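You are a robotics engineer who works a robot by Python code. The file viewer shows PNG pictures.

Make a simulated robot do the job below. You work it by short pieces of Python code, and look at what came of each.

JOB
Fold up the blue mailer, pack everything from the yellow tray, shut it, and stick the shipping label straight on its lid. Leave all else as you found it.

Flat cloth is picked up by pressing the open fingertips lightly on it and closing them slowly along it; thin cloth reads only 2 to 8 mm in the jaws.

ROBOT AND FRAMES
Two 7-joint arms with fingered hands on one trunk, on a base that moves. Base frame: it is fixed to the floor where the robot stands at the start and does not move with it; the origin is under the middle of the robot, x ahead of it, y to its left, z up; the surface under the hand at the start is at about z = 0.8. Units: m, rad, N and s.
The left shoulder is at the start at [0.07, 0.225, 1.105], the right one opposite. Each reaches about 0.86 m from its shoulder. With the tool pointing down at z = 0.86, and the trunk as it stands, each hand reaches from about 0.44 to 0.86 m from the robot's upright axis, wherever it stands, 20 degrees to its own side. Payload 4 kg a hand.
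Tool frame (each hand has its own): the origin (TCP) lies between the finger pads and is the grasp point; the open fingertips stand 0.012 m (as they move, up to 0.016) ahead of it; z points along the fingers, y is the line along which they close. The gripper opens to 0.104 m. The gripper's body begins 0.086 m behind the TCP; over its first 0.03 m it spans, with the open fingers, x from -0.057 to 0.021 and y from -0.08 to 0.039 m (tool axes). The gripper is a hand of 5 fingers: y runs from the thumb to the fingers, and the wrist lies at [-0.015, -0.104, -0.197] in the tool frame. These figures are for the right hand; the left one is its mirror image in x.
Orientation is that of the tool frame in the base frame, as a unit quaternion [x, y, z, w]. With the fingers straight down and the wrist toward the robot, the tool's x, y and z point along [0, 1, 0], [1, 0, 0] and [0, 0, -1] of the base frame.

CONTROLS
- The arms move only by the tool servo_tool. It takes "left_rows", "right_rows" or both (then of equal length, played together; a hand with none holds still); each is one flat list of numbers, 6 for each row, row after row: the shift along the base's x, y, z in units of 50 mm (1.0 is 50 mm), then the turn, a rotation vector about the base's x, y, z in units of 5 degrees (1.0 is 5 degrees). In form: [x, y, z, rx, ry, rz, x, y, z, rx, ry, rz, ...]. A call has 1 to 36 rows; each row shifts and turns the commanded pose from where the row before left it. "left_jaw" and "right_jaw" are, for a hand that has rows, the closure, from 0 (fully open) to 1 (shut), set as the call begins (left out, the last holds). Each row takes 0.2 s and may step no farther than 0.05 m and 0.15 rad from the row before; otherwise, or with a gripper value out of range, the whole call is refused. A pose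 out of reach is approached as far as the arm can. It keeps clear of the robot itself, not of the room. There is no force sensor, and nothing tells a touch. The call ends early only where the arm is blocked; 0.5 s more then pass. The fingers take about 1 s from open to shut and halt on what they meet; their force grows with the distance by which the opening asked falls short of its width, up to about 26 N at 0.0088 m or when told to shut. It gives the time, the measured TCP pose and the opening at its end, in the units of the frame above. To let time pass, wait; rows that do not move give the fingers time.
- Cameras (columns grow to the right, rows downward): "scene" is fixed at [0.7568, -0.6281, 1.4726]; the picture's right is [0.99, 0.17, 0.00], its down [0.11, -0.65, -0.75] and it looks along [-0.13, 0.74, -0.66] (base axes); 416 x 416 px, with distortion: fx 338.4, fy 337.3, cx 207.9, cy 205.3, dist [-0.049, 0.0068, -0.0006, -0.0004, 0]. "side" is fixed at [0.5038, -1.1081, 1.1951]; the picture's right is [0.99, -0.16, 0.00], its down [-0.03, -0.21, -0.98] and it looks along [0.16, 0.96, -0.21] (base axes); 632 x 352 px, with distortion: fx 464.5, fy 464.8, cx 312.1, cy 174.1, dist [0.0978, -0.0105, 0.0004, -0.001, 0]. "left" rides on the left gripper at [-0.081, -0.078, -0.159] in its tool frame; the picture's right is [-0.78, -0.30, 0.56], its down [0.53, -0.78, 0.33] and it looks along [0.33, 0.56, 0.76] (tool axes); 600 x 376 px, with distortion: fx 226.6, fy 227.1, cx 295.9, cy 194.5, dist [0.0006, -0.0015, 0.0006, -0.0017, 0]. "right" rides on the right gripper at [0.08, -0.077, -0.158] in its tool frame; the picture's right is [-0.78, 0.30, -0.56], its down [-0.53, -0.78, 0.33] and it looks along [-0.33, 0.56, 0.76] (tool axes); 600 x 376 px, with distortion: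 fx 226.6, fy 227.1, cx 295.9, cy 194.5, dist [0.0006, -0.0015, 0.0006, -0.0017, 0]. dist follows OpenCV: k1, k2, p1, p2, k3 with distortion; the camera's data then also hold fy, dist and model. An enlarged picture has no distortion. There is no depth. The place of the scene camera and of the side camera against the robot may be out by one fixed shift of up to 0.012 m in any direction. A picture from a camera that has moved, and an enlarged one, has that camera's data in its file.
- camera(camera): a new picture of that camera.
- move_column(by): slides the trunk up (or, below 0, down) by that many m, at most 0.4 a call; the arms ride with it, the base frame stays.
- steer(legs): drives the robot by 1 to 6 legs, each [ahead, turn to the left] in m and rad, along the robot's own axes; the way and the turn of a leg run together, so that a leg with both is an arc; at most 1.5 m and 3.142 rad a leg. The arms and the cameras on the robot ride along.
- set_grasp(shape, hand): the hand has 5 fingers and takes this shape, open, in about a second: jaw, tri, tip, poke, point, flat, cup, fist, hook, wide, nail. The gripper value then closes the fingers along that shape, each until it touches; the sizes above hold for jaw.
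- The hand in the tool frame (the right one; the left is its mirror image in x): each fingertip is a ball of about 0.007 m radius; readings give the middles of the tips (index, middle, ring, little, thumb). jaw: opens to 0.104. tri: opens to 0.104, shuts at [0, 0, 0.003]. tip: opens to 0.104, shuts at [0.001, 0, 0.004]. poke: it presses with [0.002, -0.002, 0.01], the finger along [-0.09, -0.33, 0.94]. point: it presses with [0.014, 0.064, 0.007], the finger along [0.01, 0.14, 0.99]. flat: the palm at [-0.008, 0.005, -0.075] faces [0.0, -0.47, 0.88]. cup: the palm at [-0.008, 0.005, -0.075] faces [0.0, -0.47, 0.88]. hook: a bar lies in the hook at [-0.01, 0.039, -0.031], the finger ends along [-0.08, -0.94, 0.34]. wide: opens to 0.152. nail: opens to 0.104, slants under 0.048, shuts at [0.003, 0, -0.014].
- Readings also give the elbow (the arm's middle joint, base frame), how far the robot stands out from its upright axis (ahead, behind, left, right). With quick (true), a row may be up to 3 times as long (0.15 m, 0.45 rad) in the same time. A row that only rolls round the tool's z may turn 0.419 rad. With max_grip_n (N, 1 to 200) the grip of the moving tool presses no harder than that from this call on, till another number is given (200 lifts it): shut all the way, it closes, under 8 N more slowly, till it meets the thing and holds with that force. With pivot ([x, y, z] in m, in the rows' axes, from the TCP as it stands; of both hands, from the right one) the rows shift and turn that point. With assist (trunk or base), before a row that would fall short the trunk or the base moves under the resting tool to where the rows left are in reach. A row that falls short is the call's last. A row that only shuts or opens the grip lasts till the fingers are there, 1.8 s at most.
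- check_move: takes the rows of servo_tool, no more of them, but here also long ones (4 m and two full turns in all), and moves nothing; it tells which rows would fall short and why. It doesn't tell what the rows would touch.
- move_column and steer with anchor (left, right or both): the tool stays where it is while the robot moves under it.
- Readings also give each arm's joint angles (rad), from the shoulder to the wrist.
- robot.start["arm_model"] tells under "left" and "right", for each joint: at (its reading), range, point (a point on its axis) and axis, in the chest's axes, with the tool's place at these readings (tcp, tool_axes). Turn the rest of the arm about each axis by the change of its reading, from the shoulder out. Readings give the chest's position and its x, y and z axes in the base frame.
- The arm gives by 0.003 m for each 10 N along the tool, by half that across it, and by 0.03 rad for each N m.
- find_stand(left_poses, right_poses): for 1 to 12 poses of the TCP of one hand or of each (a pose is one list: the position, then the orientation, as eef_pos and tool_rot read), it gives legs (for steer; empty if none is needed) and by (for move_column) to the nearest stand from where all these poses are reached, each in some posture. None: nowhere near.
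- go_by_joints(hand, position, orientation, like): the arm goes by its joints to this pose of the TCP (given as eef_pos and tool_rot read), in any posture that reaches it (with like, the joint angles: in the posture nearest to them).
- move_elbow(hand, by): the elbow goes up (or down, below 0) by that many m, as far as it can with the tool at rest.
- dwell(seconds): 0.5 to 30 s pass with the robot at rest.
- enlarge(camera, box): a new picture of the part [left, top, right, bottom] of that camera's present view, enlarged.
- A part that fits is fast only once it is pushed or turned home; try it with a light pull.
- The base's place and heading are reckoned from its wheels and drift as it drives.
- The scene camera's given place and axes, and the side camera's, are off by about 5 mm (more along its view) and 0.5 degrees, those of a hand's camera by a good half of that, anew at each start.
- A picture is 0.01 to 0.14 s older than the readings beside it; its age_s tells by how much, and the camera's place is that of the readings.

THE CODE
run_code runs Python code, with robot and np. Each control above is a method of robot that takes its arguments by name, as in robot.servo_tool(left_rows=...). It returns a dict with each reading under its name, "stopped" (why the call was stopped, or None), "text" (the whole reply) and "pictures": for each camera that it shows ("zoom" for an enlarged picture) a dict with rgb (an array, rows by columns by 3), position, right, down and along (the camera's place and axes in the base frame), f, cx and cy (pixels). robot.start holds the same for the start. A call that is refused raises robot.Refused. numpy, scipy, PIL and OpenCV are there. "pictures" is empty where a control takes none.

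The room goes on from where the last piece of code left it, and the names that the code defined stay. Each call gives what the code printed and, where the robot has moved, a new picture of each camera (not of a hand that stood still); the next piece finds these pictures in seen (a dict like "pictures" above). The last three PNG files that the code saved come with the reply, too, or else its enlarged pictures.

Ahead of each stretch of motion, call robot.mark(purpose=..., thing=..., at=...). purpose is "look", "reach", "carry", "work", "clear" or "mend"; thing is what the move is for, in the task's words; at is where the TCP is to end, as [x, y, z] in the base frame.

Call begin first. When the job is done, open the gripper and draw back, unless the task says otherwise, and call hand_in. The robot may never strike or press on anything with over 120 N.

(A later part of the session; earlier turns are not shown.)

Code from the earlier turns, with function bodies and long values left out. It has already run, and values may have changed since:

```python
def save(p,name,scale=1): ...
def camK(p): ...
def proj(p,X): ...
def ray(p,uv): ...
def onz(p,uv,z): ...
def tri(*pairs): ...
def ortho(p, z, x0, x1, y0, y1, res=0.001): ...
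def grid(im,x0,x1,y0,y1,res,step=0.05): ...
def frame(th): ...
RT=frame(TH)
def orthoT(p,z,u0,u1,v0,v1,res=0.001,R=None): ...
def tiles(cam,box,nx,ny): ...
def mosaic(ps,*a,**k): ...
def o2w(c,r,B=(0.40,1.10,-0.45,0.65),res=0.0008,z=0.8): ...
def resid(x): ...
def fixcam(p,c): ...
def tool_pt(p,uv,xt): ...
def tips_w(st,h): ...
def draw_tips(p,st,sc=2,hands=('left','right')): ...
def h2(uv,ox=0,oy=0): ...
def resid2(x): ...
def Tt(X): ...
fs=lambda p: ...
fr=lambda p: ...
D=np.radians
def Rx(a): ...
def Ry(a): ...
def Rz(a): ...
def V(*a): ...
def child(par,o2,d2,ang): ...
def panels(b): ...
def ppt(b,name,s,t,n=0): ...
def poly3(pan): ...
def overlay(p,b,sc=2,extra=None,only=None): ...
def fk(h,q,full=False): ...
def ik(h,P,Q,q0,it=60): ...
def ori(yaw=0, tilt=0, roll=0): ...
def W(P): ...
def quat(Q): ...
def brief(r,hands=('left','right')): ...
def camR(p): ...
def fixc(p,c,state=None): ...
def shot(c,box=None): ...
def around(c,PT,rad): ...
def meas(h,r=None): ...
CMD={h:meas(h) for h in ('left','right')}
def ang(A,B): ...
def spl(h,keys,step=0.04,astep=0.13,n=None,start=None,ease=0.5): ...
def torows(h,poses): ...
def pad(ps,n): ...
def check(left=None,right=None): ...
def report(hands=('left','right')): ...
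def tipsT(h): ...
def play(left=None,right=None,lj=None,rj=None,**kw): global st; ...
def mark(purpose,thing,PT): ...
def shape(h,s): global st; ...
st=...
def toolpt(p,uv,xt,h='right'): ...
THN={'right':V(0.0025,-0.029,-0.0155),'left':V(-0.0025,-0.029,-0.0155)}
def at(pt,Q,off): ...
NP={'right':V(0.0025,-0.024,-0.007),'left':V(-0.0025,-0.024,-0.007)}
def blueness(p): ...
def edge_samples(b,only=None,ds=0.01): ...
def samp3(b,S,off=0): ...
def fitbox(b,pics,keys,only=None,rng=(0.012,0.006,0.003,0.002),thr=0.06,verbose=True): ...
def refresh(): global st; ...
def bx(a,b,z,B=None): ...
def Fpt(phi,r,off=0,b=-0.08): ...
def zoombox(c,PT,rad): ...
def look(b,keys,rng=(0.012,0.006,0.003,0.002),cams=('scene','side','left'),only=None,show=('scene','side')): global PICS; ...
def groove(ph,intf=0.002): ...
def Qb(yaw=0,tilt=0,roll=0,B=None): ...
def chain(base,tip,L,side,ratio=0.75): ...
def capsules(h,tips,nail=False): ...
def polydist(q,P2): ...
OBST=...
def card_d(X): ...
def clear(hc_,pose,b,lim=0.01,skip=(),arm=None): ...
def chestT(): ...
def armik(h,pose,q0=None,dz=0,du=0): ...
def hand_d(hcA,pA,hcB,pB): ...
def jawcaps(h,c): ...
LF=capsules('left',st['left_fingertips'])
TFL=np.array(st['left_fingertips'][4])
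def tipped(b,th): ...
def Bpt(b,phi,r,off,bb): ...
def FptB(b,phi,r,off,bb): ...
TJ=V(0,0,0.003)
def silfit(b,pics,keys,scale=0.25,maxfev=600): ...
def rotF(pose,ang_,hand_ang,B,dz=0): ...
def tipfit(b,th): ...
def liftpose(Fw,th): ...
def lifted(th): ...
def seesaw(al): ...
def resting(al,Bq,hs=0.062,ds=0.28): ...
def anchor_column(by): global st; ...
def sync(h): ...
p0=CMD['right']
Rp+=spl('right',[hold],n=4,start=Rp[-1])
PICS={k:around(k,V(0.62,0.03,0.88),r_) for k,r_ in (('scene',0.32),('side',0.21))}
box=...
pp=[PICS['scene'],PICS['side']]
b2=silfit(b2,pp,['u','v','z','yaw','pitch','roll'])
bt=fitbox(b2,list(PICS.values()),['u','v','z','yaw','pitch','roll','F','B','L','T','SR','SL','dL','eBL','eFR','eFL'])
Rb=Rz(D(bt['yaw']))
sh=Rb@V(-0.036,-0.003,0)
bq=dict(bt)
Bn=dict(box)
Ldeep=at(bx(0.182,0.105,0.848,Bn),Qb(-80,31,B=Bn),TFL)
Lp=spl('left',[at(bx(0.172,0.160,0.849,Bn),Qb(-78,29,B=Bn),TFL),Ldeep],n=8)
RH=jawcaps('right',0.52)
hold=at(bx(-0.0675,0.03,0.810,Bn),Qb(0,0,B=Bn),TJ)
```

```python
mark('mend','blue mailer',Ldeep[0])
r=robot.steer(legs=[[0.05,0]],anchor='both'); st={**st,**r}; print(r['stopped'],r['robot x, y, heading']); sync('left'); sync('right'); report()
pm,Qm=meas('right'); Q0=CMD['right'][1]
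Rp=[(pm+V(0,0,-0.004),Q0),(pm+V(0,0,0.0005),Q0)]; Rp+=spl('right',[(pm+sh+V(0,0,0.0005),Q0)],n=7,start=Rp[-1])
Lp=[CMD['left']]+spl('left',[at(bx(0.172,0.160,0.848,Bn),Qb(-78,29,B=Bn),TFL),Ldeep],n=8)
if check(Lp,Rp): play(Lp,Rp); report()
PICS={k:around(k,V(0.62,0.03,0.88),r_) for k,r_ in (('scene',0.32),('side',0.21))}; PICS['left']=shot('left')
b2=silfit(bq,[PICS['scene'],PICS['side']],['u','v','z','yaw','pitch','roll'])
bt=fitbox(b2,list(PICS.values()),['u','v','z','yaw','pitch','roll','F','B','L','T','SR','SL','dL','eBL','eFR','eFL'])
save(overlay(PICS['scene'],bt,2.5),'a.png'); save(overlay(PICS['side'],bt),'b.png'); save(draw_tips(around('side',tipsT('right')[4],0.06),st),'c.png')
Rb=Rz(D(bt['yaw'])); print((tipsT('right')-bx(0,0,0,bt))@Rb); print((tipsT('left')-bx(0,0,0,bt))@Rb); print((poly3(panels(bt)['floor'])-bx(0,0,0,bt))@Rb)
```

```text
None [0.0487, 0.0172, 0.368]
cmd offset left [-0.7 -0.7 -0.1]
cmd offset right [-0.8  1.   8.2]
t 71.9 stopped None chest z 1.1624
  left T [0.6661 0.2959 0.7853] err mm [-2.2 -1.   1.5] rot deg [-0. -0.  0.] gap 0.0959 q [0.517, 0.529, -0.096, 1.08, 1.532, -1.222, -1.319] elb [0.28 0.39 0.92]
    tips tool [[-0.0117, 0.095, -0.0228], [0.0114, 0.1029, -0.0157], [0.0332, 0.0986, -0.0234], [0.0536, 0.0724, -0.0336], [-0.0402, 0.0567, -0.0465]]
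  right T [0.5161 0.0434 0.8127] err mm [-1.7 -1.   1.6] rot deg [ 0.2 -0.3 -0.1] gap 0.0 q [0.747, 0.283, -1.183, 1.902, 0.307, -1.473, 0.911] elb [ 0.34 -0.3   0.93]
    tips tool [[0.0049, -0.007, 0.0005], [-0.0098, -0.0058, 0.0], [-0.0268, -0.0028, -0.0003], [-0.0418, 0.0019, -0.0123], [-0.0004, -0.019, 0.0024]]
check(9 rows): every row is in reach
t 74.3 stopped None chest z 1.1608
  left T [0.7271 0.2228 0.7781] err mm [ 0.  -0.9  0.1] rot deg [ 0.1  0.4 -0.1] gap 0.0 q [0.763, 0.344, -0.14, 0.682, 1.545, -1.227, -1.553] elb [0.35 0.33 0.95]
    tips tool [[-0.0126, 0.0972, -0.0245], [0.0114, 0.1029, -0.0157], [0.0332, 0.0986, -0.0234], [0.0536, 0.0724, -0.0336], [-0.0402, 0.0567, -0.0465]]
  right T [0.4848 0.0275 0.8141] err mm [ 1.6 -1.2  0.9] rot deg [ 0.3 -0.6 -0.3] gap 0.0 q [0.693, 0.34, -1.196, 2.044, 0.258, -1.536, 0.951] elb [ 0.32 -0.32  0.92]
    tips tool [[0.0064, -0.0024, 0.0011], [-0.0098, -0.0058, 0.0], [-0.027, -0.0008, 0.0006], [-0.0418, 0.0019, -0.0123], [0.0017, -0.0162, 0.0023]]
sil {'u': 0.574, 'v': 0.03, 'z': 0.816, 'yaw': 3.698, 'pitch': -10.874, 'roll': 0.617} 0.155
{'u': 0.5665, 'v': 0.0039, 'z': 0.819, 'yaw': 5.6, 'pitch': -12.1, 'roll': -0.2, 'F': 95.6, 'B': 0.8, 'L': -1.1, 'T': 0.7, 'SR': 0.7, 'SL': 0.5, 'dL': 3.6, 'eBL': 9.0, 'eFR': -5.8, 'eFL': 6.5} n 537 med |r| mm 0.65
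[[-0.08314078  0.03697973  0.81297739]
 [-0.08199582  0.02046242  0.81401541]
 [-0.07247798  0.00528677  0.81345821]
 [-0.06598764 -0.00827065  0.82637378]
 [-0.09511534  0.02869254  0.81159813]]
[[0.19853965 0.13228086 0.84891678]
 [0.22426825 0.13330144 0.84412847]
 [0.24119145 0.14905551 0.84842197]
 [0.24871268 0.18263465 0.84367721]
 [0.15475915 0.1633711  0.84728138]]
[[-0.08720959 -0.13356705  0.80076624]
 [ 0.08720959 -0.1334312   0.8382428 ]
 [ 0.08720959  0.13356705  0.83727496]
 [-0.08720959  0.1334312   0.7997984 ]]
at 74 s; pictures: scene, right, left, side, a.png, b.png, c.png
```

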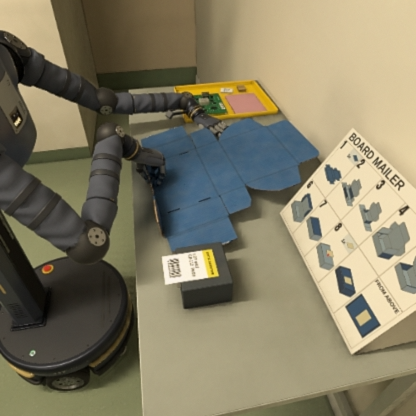

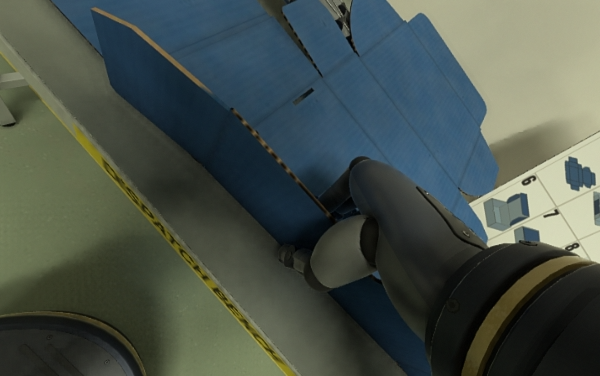

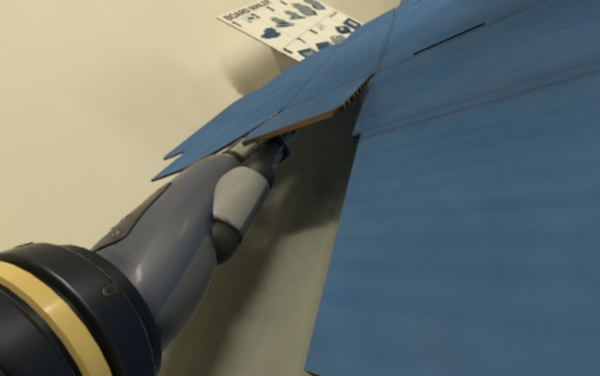

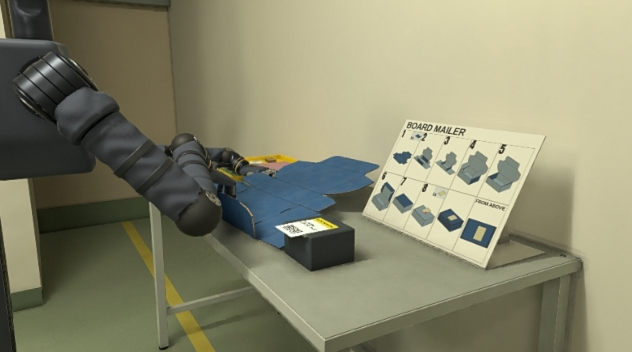

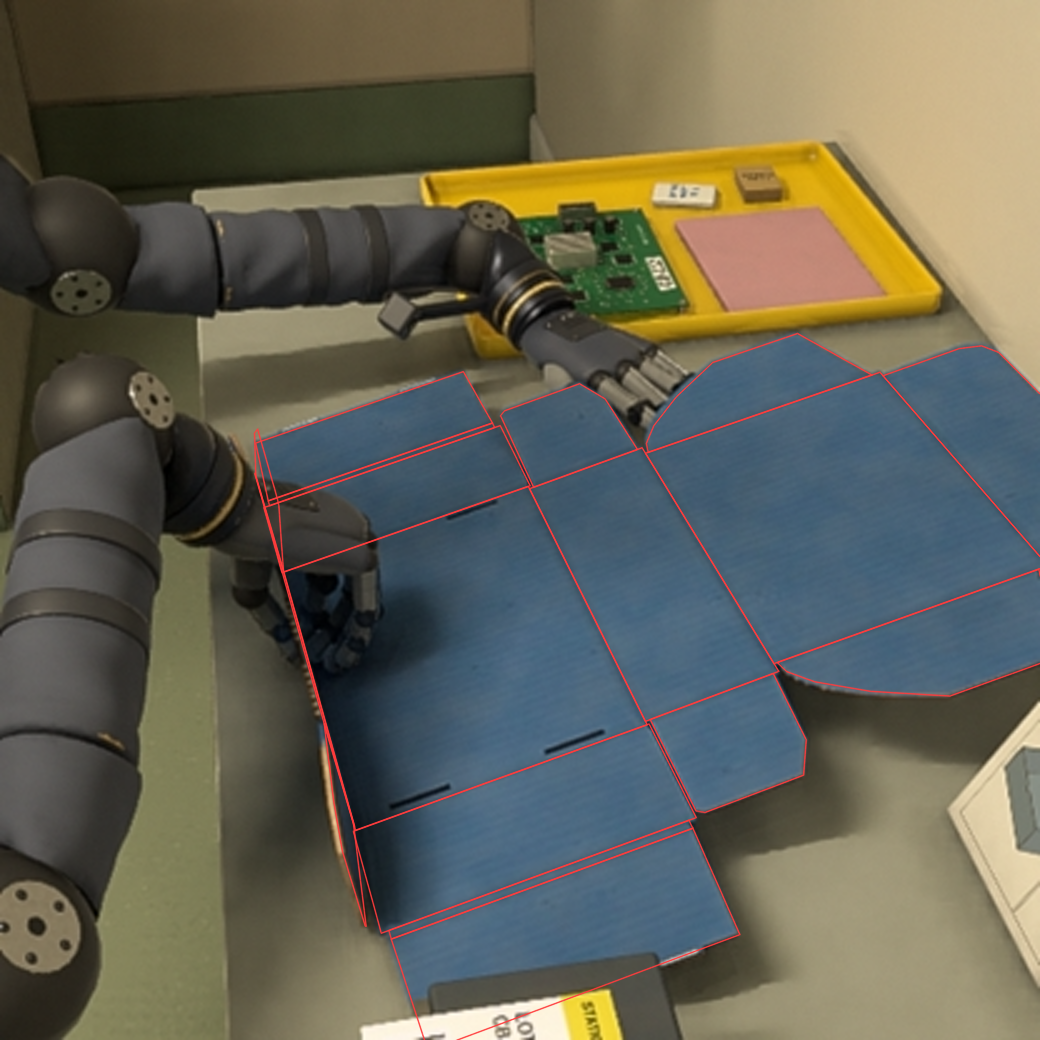

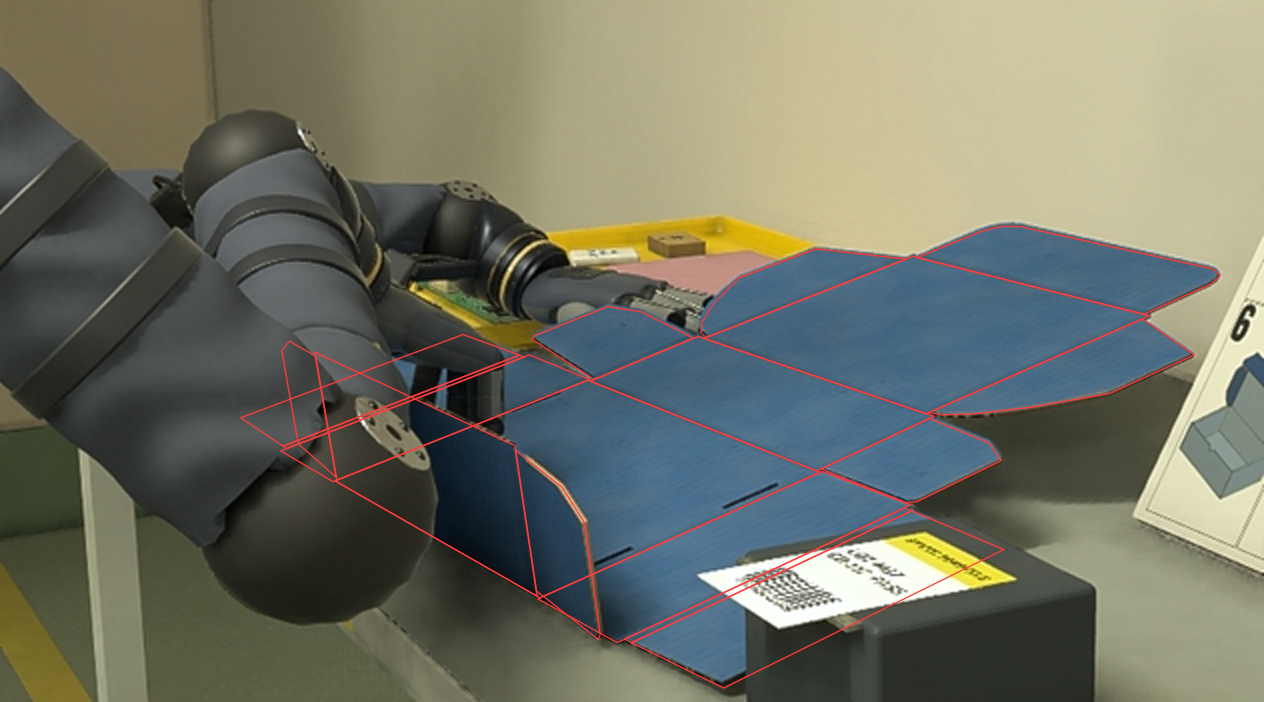

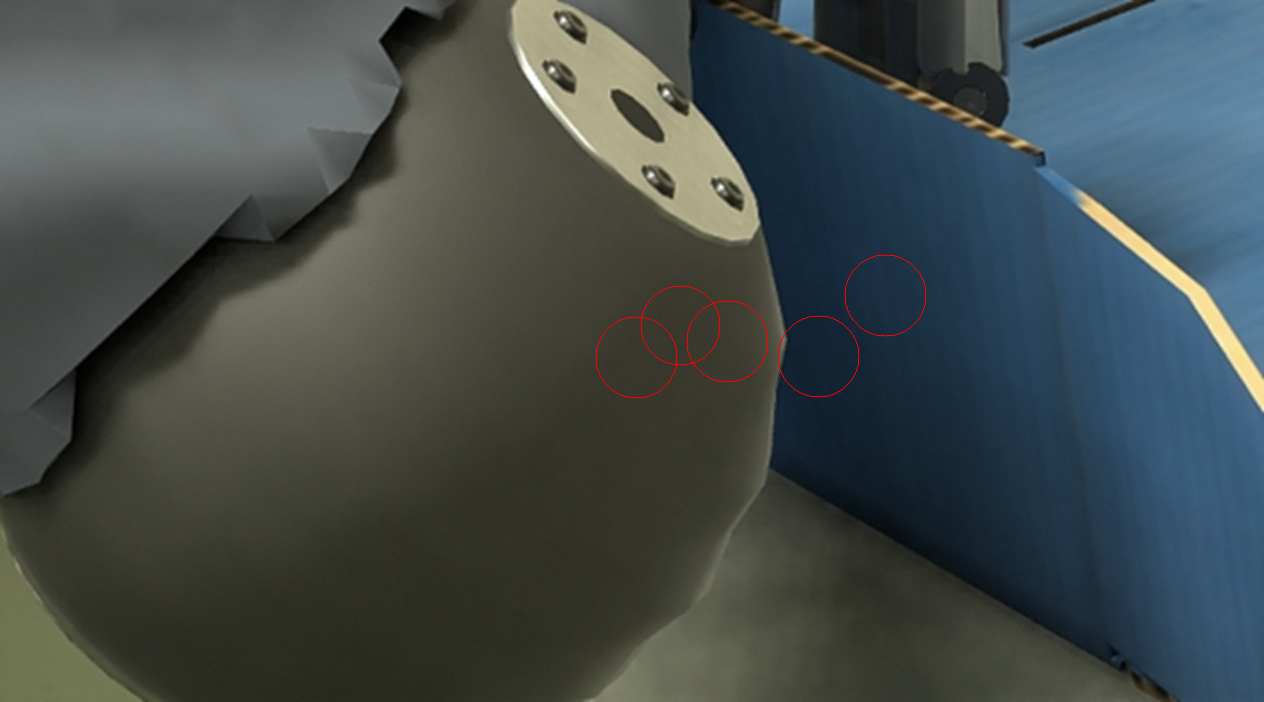

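```python
Bn.update(u=bt['u']+0.002,v=bt['v'],yaw=bt['yaw'])
Ldeep=at(bx(0.180,0.100,0.846,Bn),Qb(-74,30,B=Bn),TFL)
mark('mend','lid of the blue mailer',Ldeep[0])
r=robot.steer(legs=[[0.035,0]],anchor='both'); st={**st,**r}; print(r['stopped'],r['robot x, y, heading']); sync('left'); sync('right')
Lp=[CMD['left']]*2+spl('left',[at(bx(0.176,0.145,0.845,Bn),Qb(-70,30,B=Bn),TFL),Ldeep],n=7)
for p in Lp[3:]:
    q,e,arm=armik('left',p); print(round(e,3),clear(LF,p,bt,lim=0.012,arm=arm))
P,Q=CMD['right']; Rp=[(V(P[0],P[1],0.809),Q),(V(P[0],P[1],0.8045),Q)]
if check(Lp,Rp): play(Lp,Rp); report()
PICS={k:around(k,V(0.62,0.03,0.88),r_) for k,r_ in (('scene',0.32),('side',0.21))}; PICS['left']=shot('left')
b2=silfit(bt,[PICS['scene'],PICS['side']],['u','v','yaw','B'])
bt=fitbox(b2,list(PICS.values()),['u','v','z','yaw','pitch','roll','F','B','L','T','SR','SL','dL','eBL','eFR','eFL'])
save(overlay(PICS['scene'],bt,2.5),'a.png'); save(overlay(PICS['side'],bt),'b.png'); save(overlay(PICS['left'],bt),'c.png')
Rb=Rz(D(bt['yaw'])); print((tipsT('right')-bx(0,0,0,bt))@Rb); print((tipsT('left')-bx(0,0,0,bt))@Rb)
```

```text
None [0.0778, 0.0304, 0.371]
cmd offset left [-0.  -0.6  1.2]
cmd offset right [-0.5 -0.1  0.9]
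0.0 ['eBL/th2 7', 'eBL/th1 11', 'L/idx2 8', 'L/idx1 8', 'dL/idx0 -6', 'dL/idx1 -5']
0.0 ['B/th2 11', 'eBL/th2 10', 'L/idx1 4', 'L/idx2 5', 'dL/idx0 -6', 'dL/idx1 -4']
0.0 ['B/th2 8', 'eBL/th2 10', 'L/idx1 1', 'L/idx2 4', 'dL/idx0 -6', 'dL/idx1 -4']
0.0 ['B/th2 9', 'eBL/th2 12', 'L/idx0 -3', 'L/idx1 -3', 'dL/idx0 -7', 'dL/mid0 -5']
0.0 ['B/th2 9', 'B/th1 11', 'L/idx0 -7', 'L/idx1 -5', 'dL/idx0 -8', 'dL/palm -8']
0.0 ['B/th2 8', 'B/th1 9', 'L/idx0 -8', 'L/idx1 -6', 'dL/palm -10', 'dL/idx0 -10']
check(9 rows): every row is in reach
t 78.0 stopped None chest z 1.1617
  left T [0.7657 0.1592 0.7784] err mm [-0.7 -0.8  1.9] rot deg [-0.2  0.  -0. ] gap 0.0002 q [0.864, 0.239, -0.19, 0.541, 1.508, -1.264, -1.63] elb [0.41 0.3  0.97]
    tips tool [[-0.0131, 0.097, -0.0266], [0.0106, 0.1032, -0.0153], [0.0332, 0.0986, -0.0234], [0.0536, 0.0724, -0.0336], [-0.0402, 0.0567, -0.0465]]
  right T [0.4848 0.0281 0.8134] err mm [ 1.6 -0.5  8.9] rot deg [ 0.5 -1.  -0.3] gap 0.0011 q [0.641, 0.344, -1.232, 2.136, 0.188, -1.593, 0.993] elb [ 0.35 -0.32  0.91]
    tips tool [[0.0061, -0.0047, 0.0024], [-0.0096, -0.0063, 0.0002], [-0.027, -0.0008, 0.0006], [-0.0418, 0.0019, -0.0123], [0.0022, -0.0169, 0.002]]
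sil {'u': 0.566, 'v': 0.014, 'yaw': 4.998, 'B': 4.531} 0.147
{'u': 0.5652, 'v': 0.0031, 'z': 0.8194, 'yaw': 5.6, 'pitch': -12.7, 'roll': -0.3, 'F': 97.3, 'B': 3.3, 'L': -0.8, 'T': 0.6, 'SR': 2.5, 'SL': 2.6, 'dL': 6.8, 'eBL': 8.8, 'eFR': -5.7, 'eFL': 6.2} n 531 med |r| mm 0.65
[[-0.08371053  0.03738592  0.8109224 ]
 [-0.0809994   0.02183108  0.81306407]
 [-0.07094907  0.00659775  0.81273735]
 [-0.06453737 -0.00699037  0.82565993]
 [-0.09438616  0.03029971  0.81108495]]
[[0.22171373 0.0644219  0.85018624]
 [0.24752899 0.06033113 0.84350358]
 [0.26704502 0.07429416 0.84816068]
 [0.27900205 0.10661183 0.84377462]
 [0.1833097  0.10006575 0.84716034]]
at 78 s; pictures: scene, left, side, a.png, b.png, c.png
```

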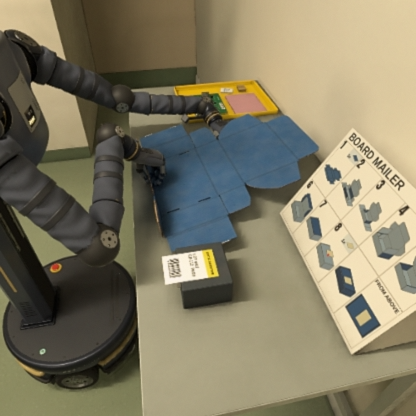

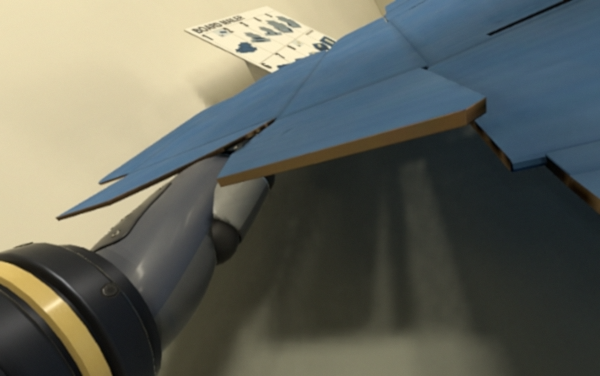

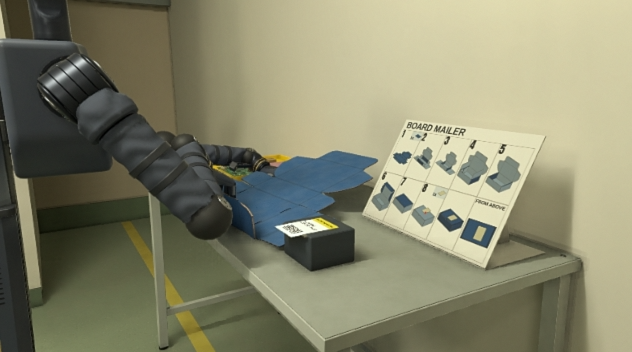

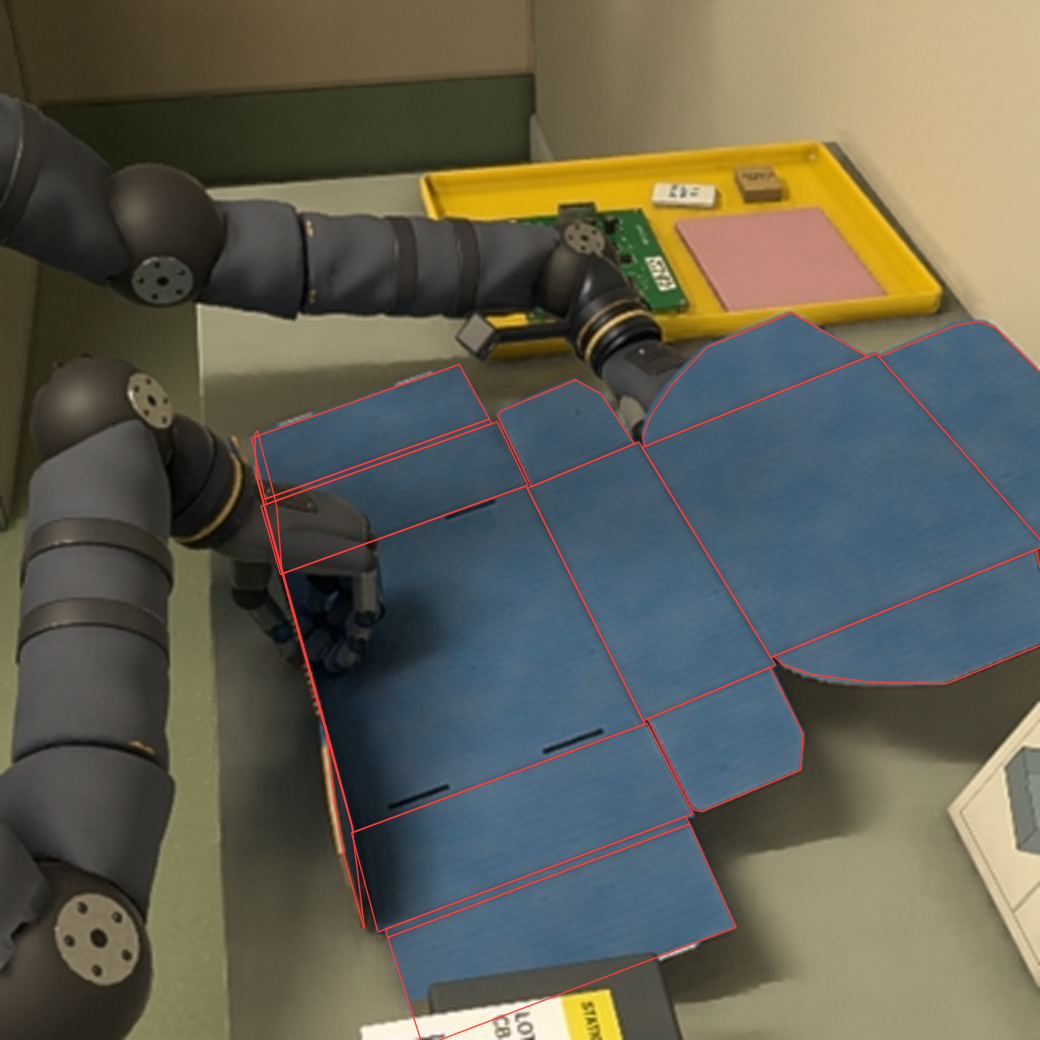

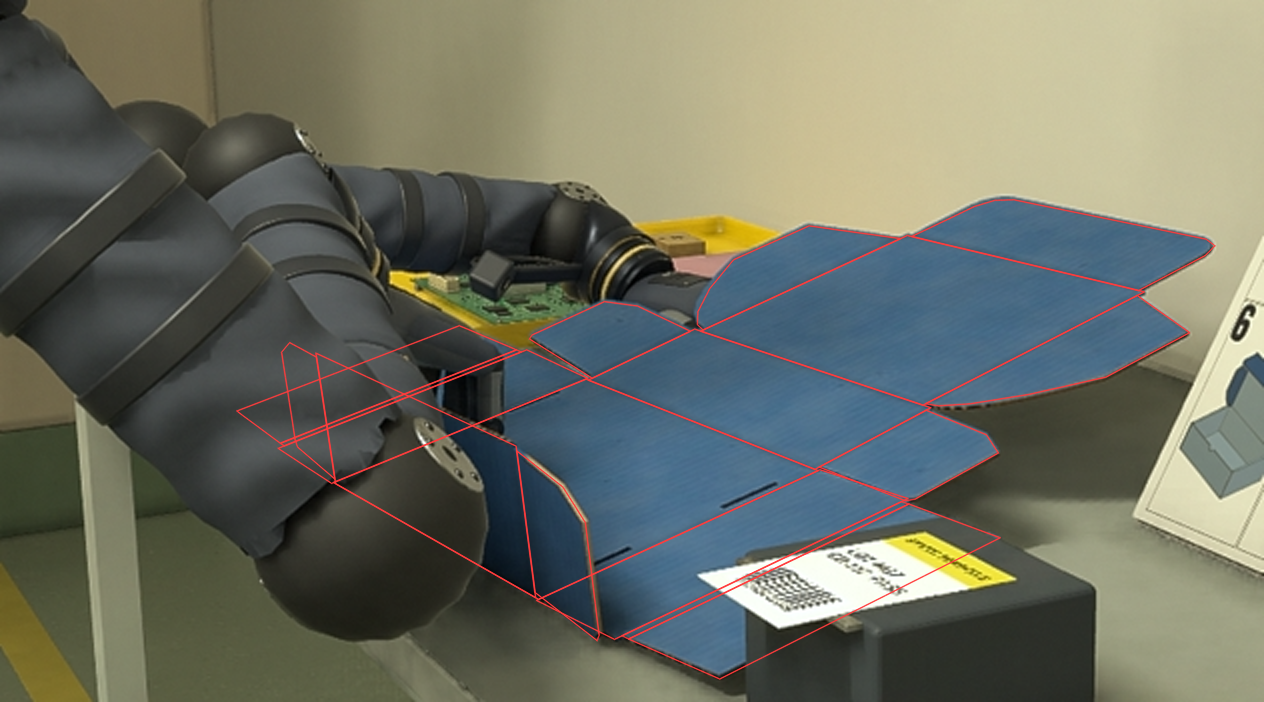

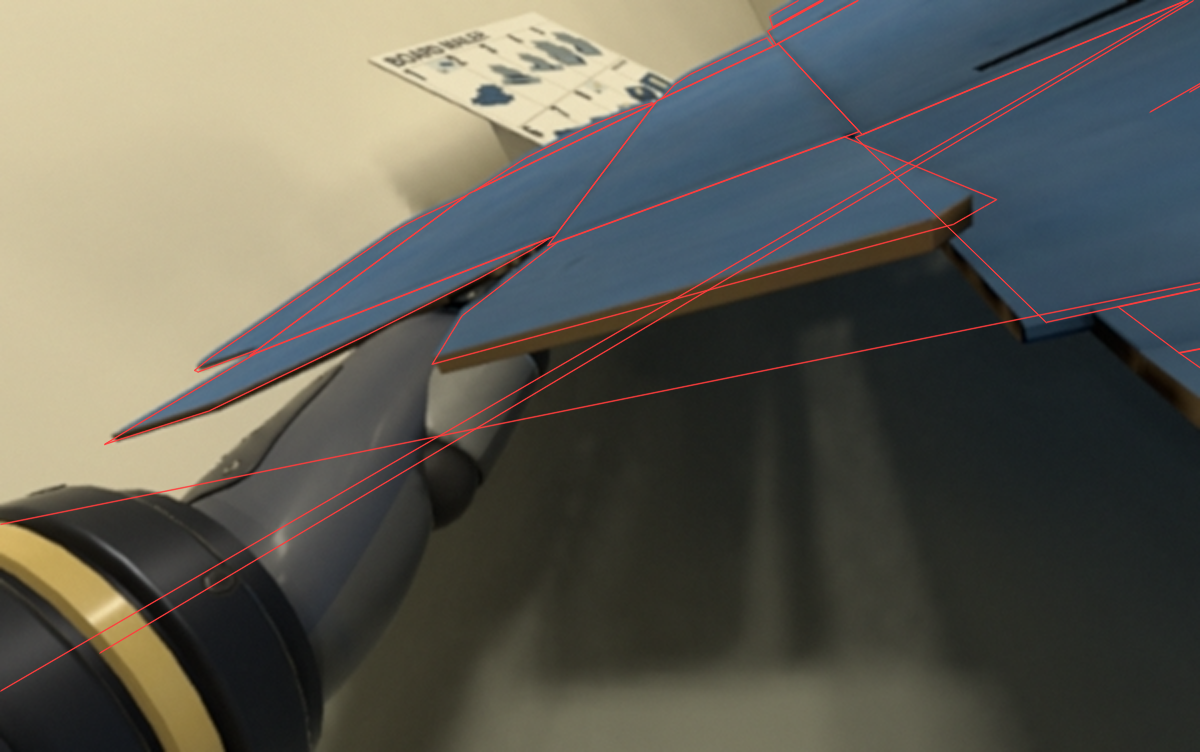

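```python
import inspect
print(TJ,THN,NP,TFL, OBST)
bt2=look(dict(bt),['u','v','yaw','F'],cams=('scene','side','left','right'))
print(bt2)
save(PICS['right']['rgb'],'c.png',2)
report()
```

```text
[0.    0.    0.003] {'right': array([ 0.0025, -0.029 , -0.0155]), 'left': array([-0.0025, -0.029 , -0.0155])} {'right': array([ 0.0025, -0.024 , -0.007 ]), 'left': array([-0.0025, -0.024 , -0.007 ])} [-0.0408  0.0571 -0.0473] {'disp': (array([ 0.514, -0.445,  0.8  ]), array([ 0.628, -0.322,  0.876])), 'label': (array([ 0.484, -0.422,  0.872]), array([ 0.6  , -0.346,  0.877])), 'tray': (array([0.635, 0.395, 0.8  ]), array([1.05 , 0.745, 0.838])), 'table': (array([ 0.416, -0.8  ,  0.76 ]), array([1.07, 0.77, 0.8 ])), 'wall': (array([ 1.063, -2.   ,  0.   ]), array([1.5, 2. , 2. ]))}
{'u': 0.5653, 'v': 0.0034, 'yaw': 5.6, 'F': 97.5} n 684 med |r| mm 0.82
{'u': 0.5652978229960353, 'v': 0.00338987366104689, 'yaw': 5.578799470858419, 'F': 97.49966326207299, 'B': 3.268914962848027, 'L': -0.7727954809323846, 'T': 0.6100359926112999, 'eFR': -5.724962998432495, 'eFL': 6.200644239912083, 'eBR': 0, 'eBL': 8.782314364382005, 'SR': 2.507614403240501, 'SL': 2.5805868015401354, 'bR': 0, 'bL': 0, 'IR': 0, 'IL': 0, 'dR': 0, 'dL': 6.831622278701439, 'z': 0.8193776857878027, 'pitch': -12.710354755687977, 'roll': -0.27138949155487707}
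t 78.0 stopped None chest z 1.1617
  left T [0.7657 0.1592 0.7784] err mm [-0.7 -0.8  1.9] rot deg [-0.2  0.  -0. ] gap 0.0002 q [0.864, 0.239, -0.19, 0.541, 1.508, -1.264, -1.63] elb [0.41 0.3  0.97]
    tips tool [[-0.0131, 0.097, -0.0266], [0.0106, 0.1032, -0.0153], [0.0332, 0.0986, -0.0234], [0.0536, 0.0724, -0.0336], [-0.0402, 0.0567, -0.0465]]
  right T [0.4848 0.0281 0.8134] err mm [ 1.6 -0.5  8.9] rot deg [ 0.5 -1.  -0.3] gap 0.0011 q [0.641, 0.344, -1.232, 2.136, 0.188, -1.593, 0.993] elb [ 0.35 -0.32  0.91]
    tips tool [[0.0061, -0.0047, 0.0024], [-0.0096, -0.0063, 0.0002], [-0.027, -0.0008, 0.0006], [-0.0418, 0.0019, -0.0123], [0.0022, -0.0169, 0.002]]
at 78 s; pictures: a.png, b.png, c.png
```

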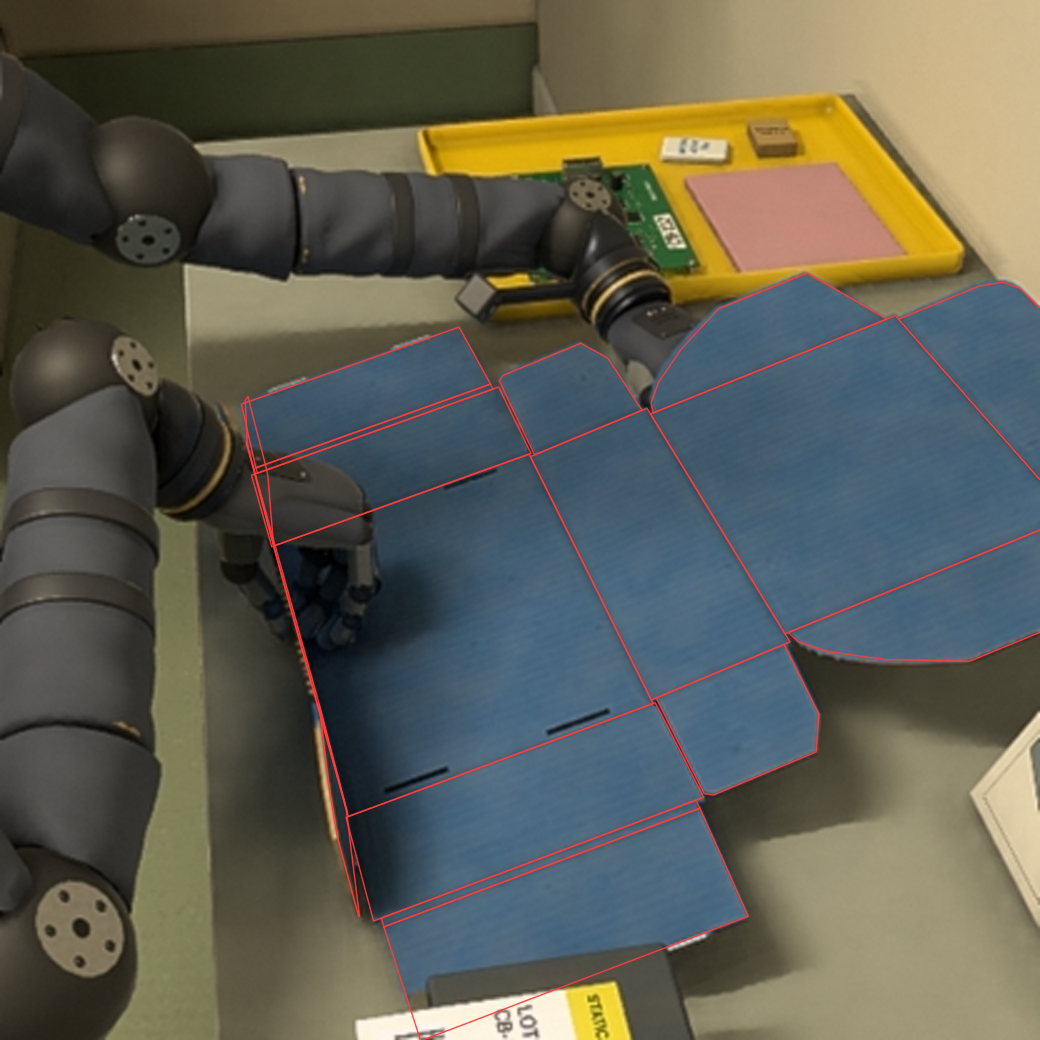

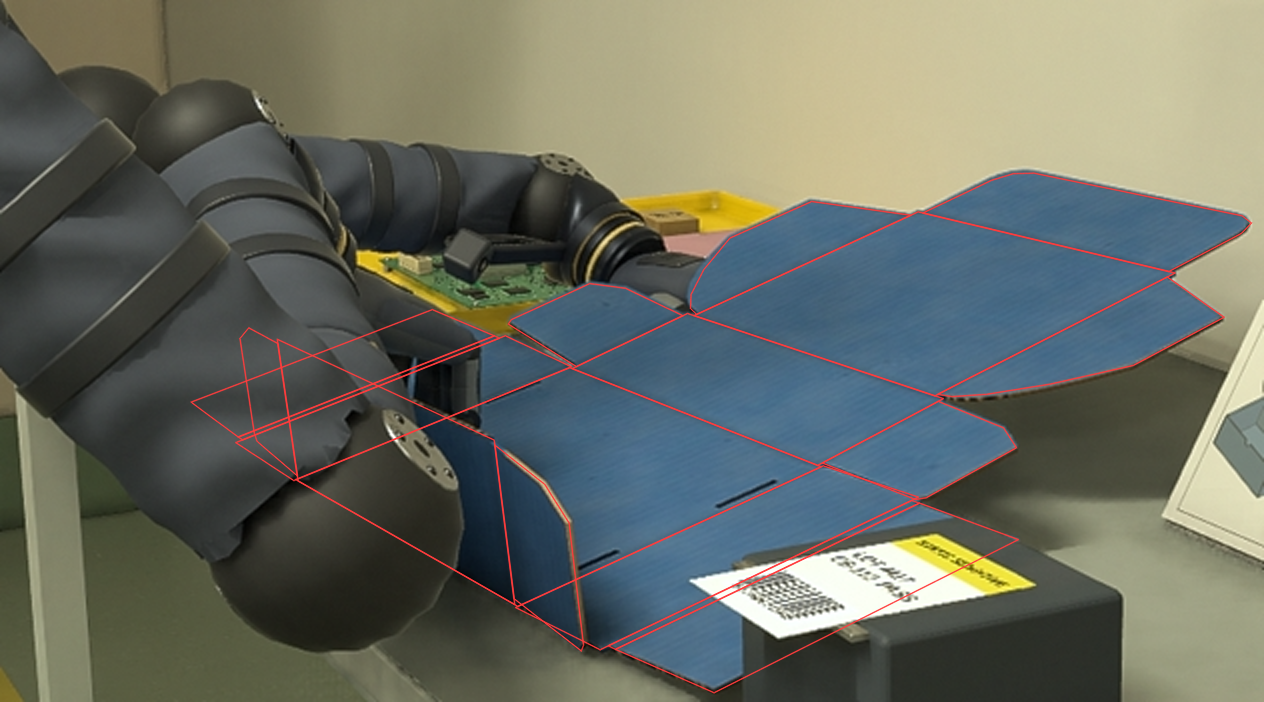

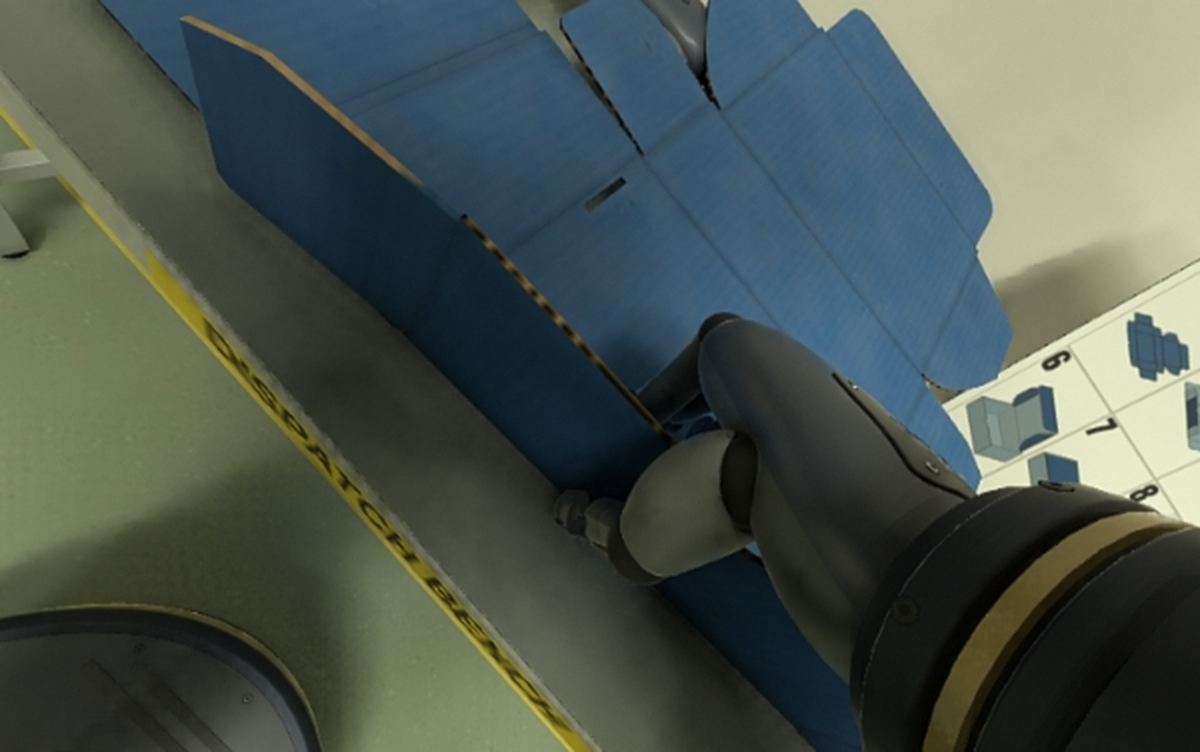

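```python
Bn=dict(bt); Bn.update(u=0.5674,v=0.0036,yaw=5.6,pitch=0,roll=0,z=0.8015)
box=dict(Bn)
Qr=Qb(0,0,0,Bn)
P1=bx(-0.0675,0.030,0.826,Bn); P2=bx(-0.0675,0.030,0.8045,Bn)
mark('work','blue mailer: hold floor down',P2)
p0=CMD['right']
play(right=[(p0[0]+V(0.001,0,0.010),p0[1])])
r=spl('right',[(P1,Qr)],n=3)
play(right=r,rj=0.52)
r=spl('right',[(P2,Qr)],n=3)
play(right=r)
report()
g=dict(Bn); g.update(B=25,F=90)
g=silfit(g,[shot('scene'),shot('side')],['u','v','yaw','B','pitch','F']) if False else g
save(overlay(around('scene',V(0.62,0,0.88),0.3),g,2.5),'a.png'); save(overlay(around('side',V(0.62,0,0.88),0.19),g,2),'b.png')
```

```text
t 80.8 stopped None chest z 1.1616
  left T [0.7637 0.1597 0.7773] err mm [-2.7 -0.2  0.8] rot deg [-0.1 -0.2  0.2] gap 0.0002 q [0.862, 0.239, -0.19, 0.538, 1.508, -1.26, -1.637] elb [0.41 0.3  0.97]
    tips tool [[-0.0121, 0.0973, -0.0256], [0.0106, 0.1032, -0.0153], [0.0332, 0.0986, -0.0234], [0.0536, 0.0724, -0.0336], [-0.0402, 0.0567, -0.0465]]
  right T [0.5024 0.0275 0.8177] err mm [ 5.1  0.6 13.2] rot deg [ 1.3 -2.3 -0.5] gap 0.0316 q [0.62, 0.253, -1.213, 2.077, 0.051, -1.751, 1.182] elb [ 0.35 -0.29  0.9 ]
    tips tool [[0.0049, 0.0243, 0.0026], [-0.0111, 0.0128, 0.0036], [-0.0266, 0.0152, 0.0006], [-0.0437, 0.0169, -0.0123], [0.0014, -0.0263, 0.002]]
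at 81 s; pictures: scene, right, side, a.png, b.png
```

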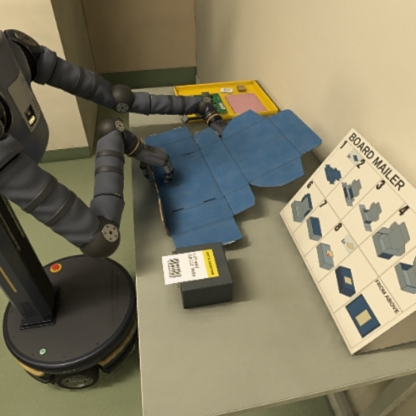

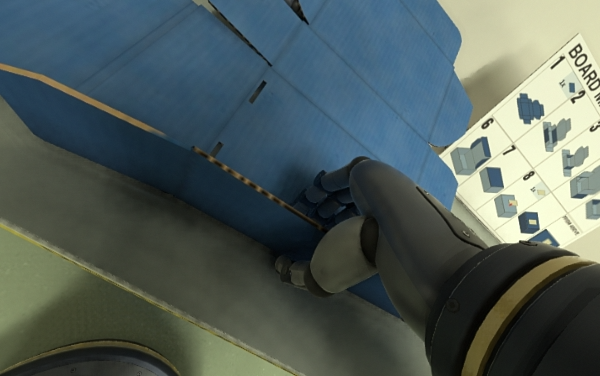

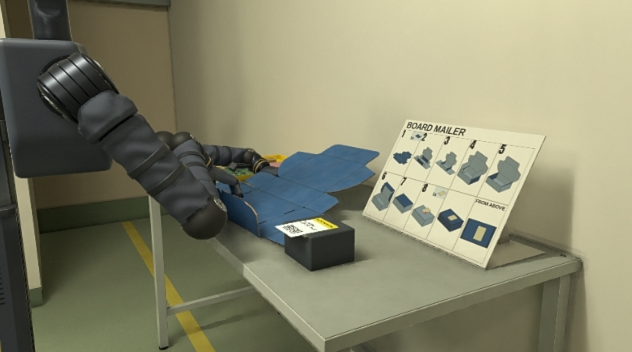

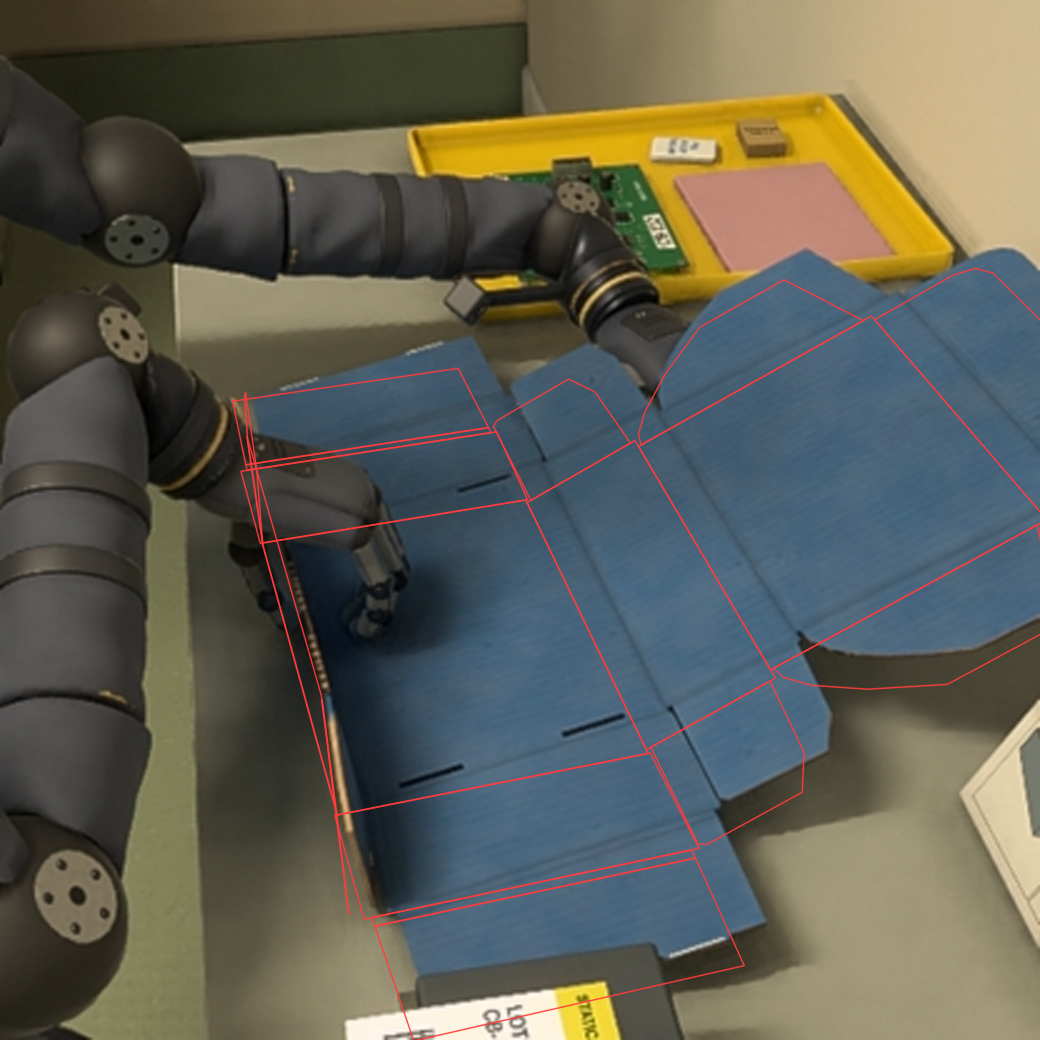

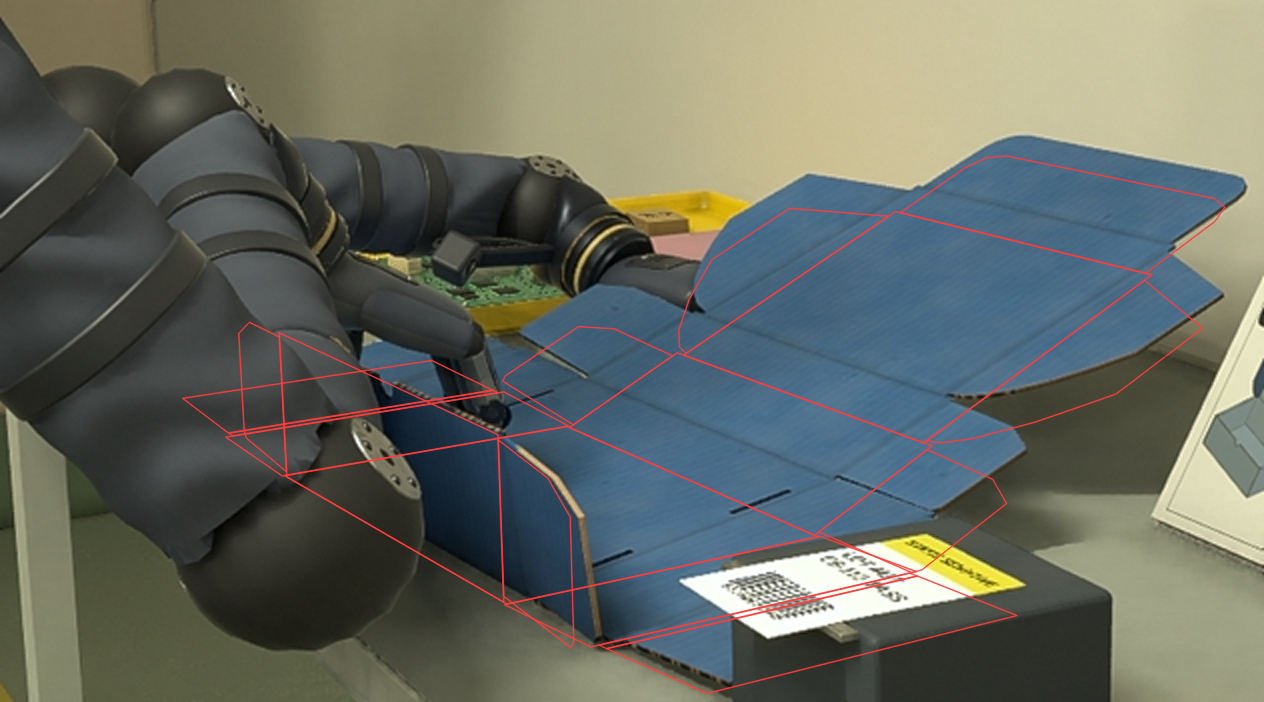

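```python
g=dict(bt); g.update(u=0.581,v=0.004,pitch=-11,z=0.8015+0.0892*np.sin(D(11)),B=6,F=92,L=0)
g=look(g,['u','v','yaw','z','pitch','roll','F','B','L','T'],cams=('scene','side','right'))
print(tipsT('right'))
```

```text
{'u': 0.5807, 'v': 0.0058, 'yaw': 5.5, 'z': 0.8138, 'pitch': -9.3, 'roll': -0.1, 'F': 92.9, 'B': 13.8, 'L': -2.5, 'T': 1.0} n 497 med |r| mm 0.69
[[ 0.52626103  0.03458196  0.81622189]
 [ 0.51629906  0.0176468   0.81443044]
 [ 0.51996304  0.00235809  0.81723057]
 [ 0.52267579 -0.01481321  0.8298598 ]
 [ 0.47619925  0.0265681   0.81461977]]
at 81 s; pictures: a.png, b.png
```

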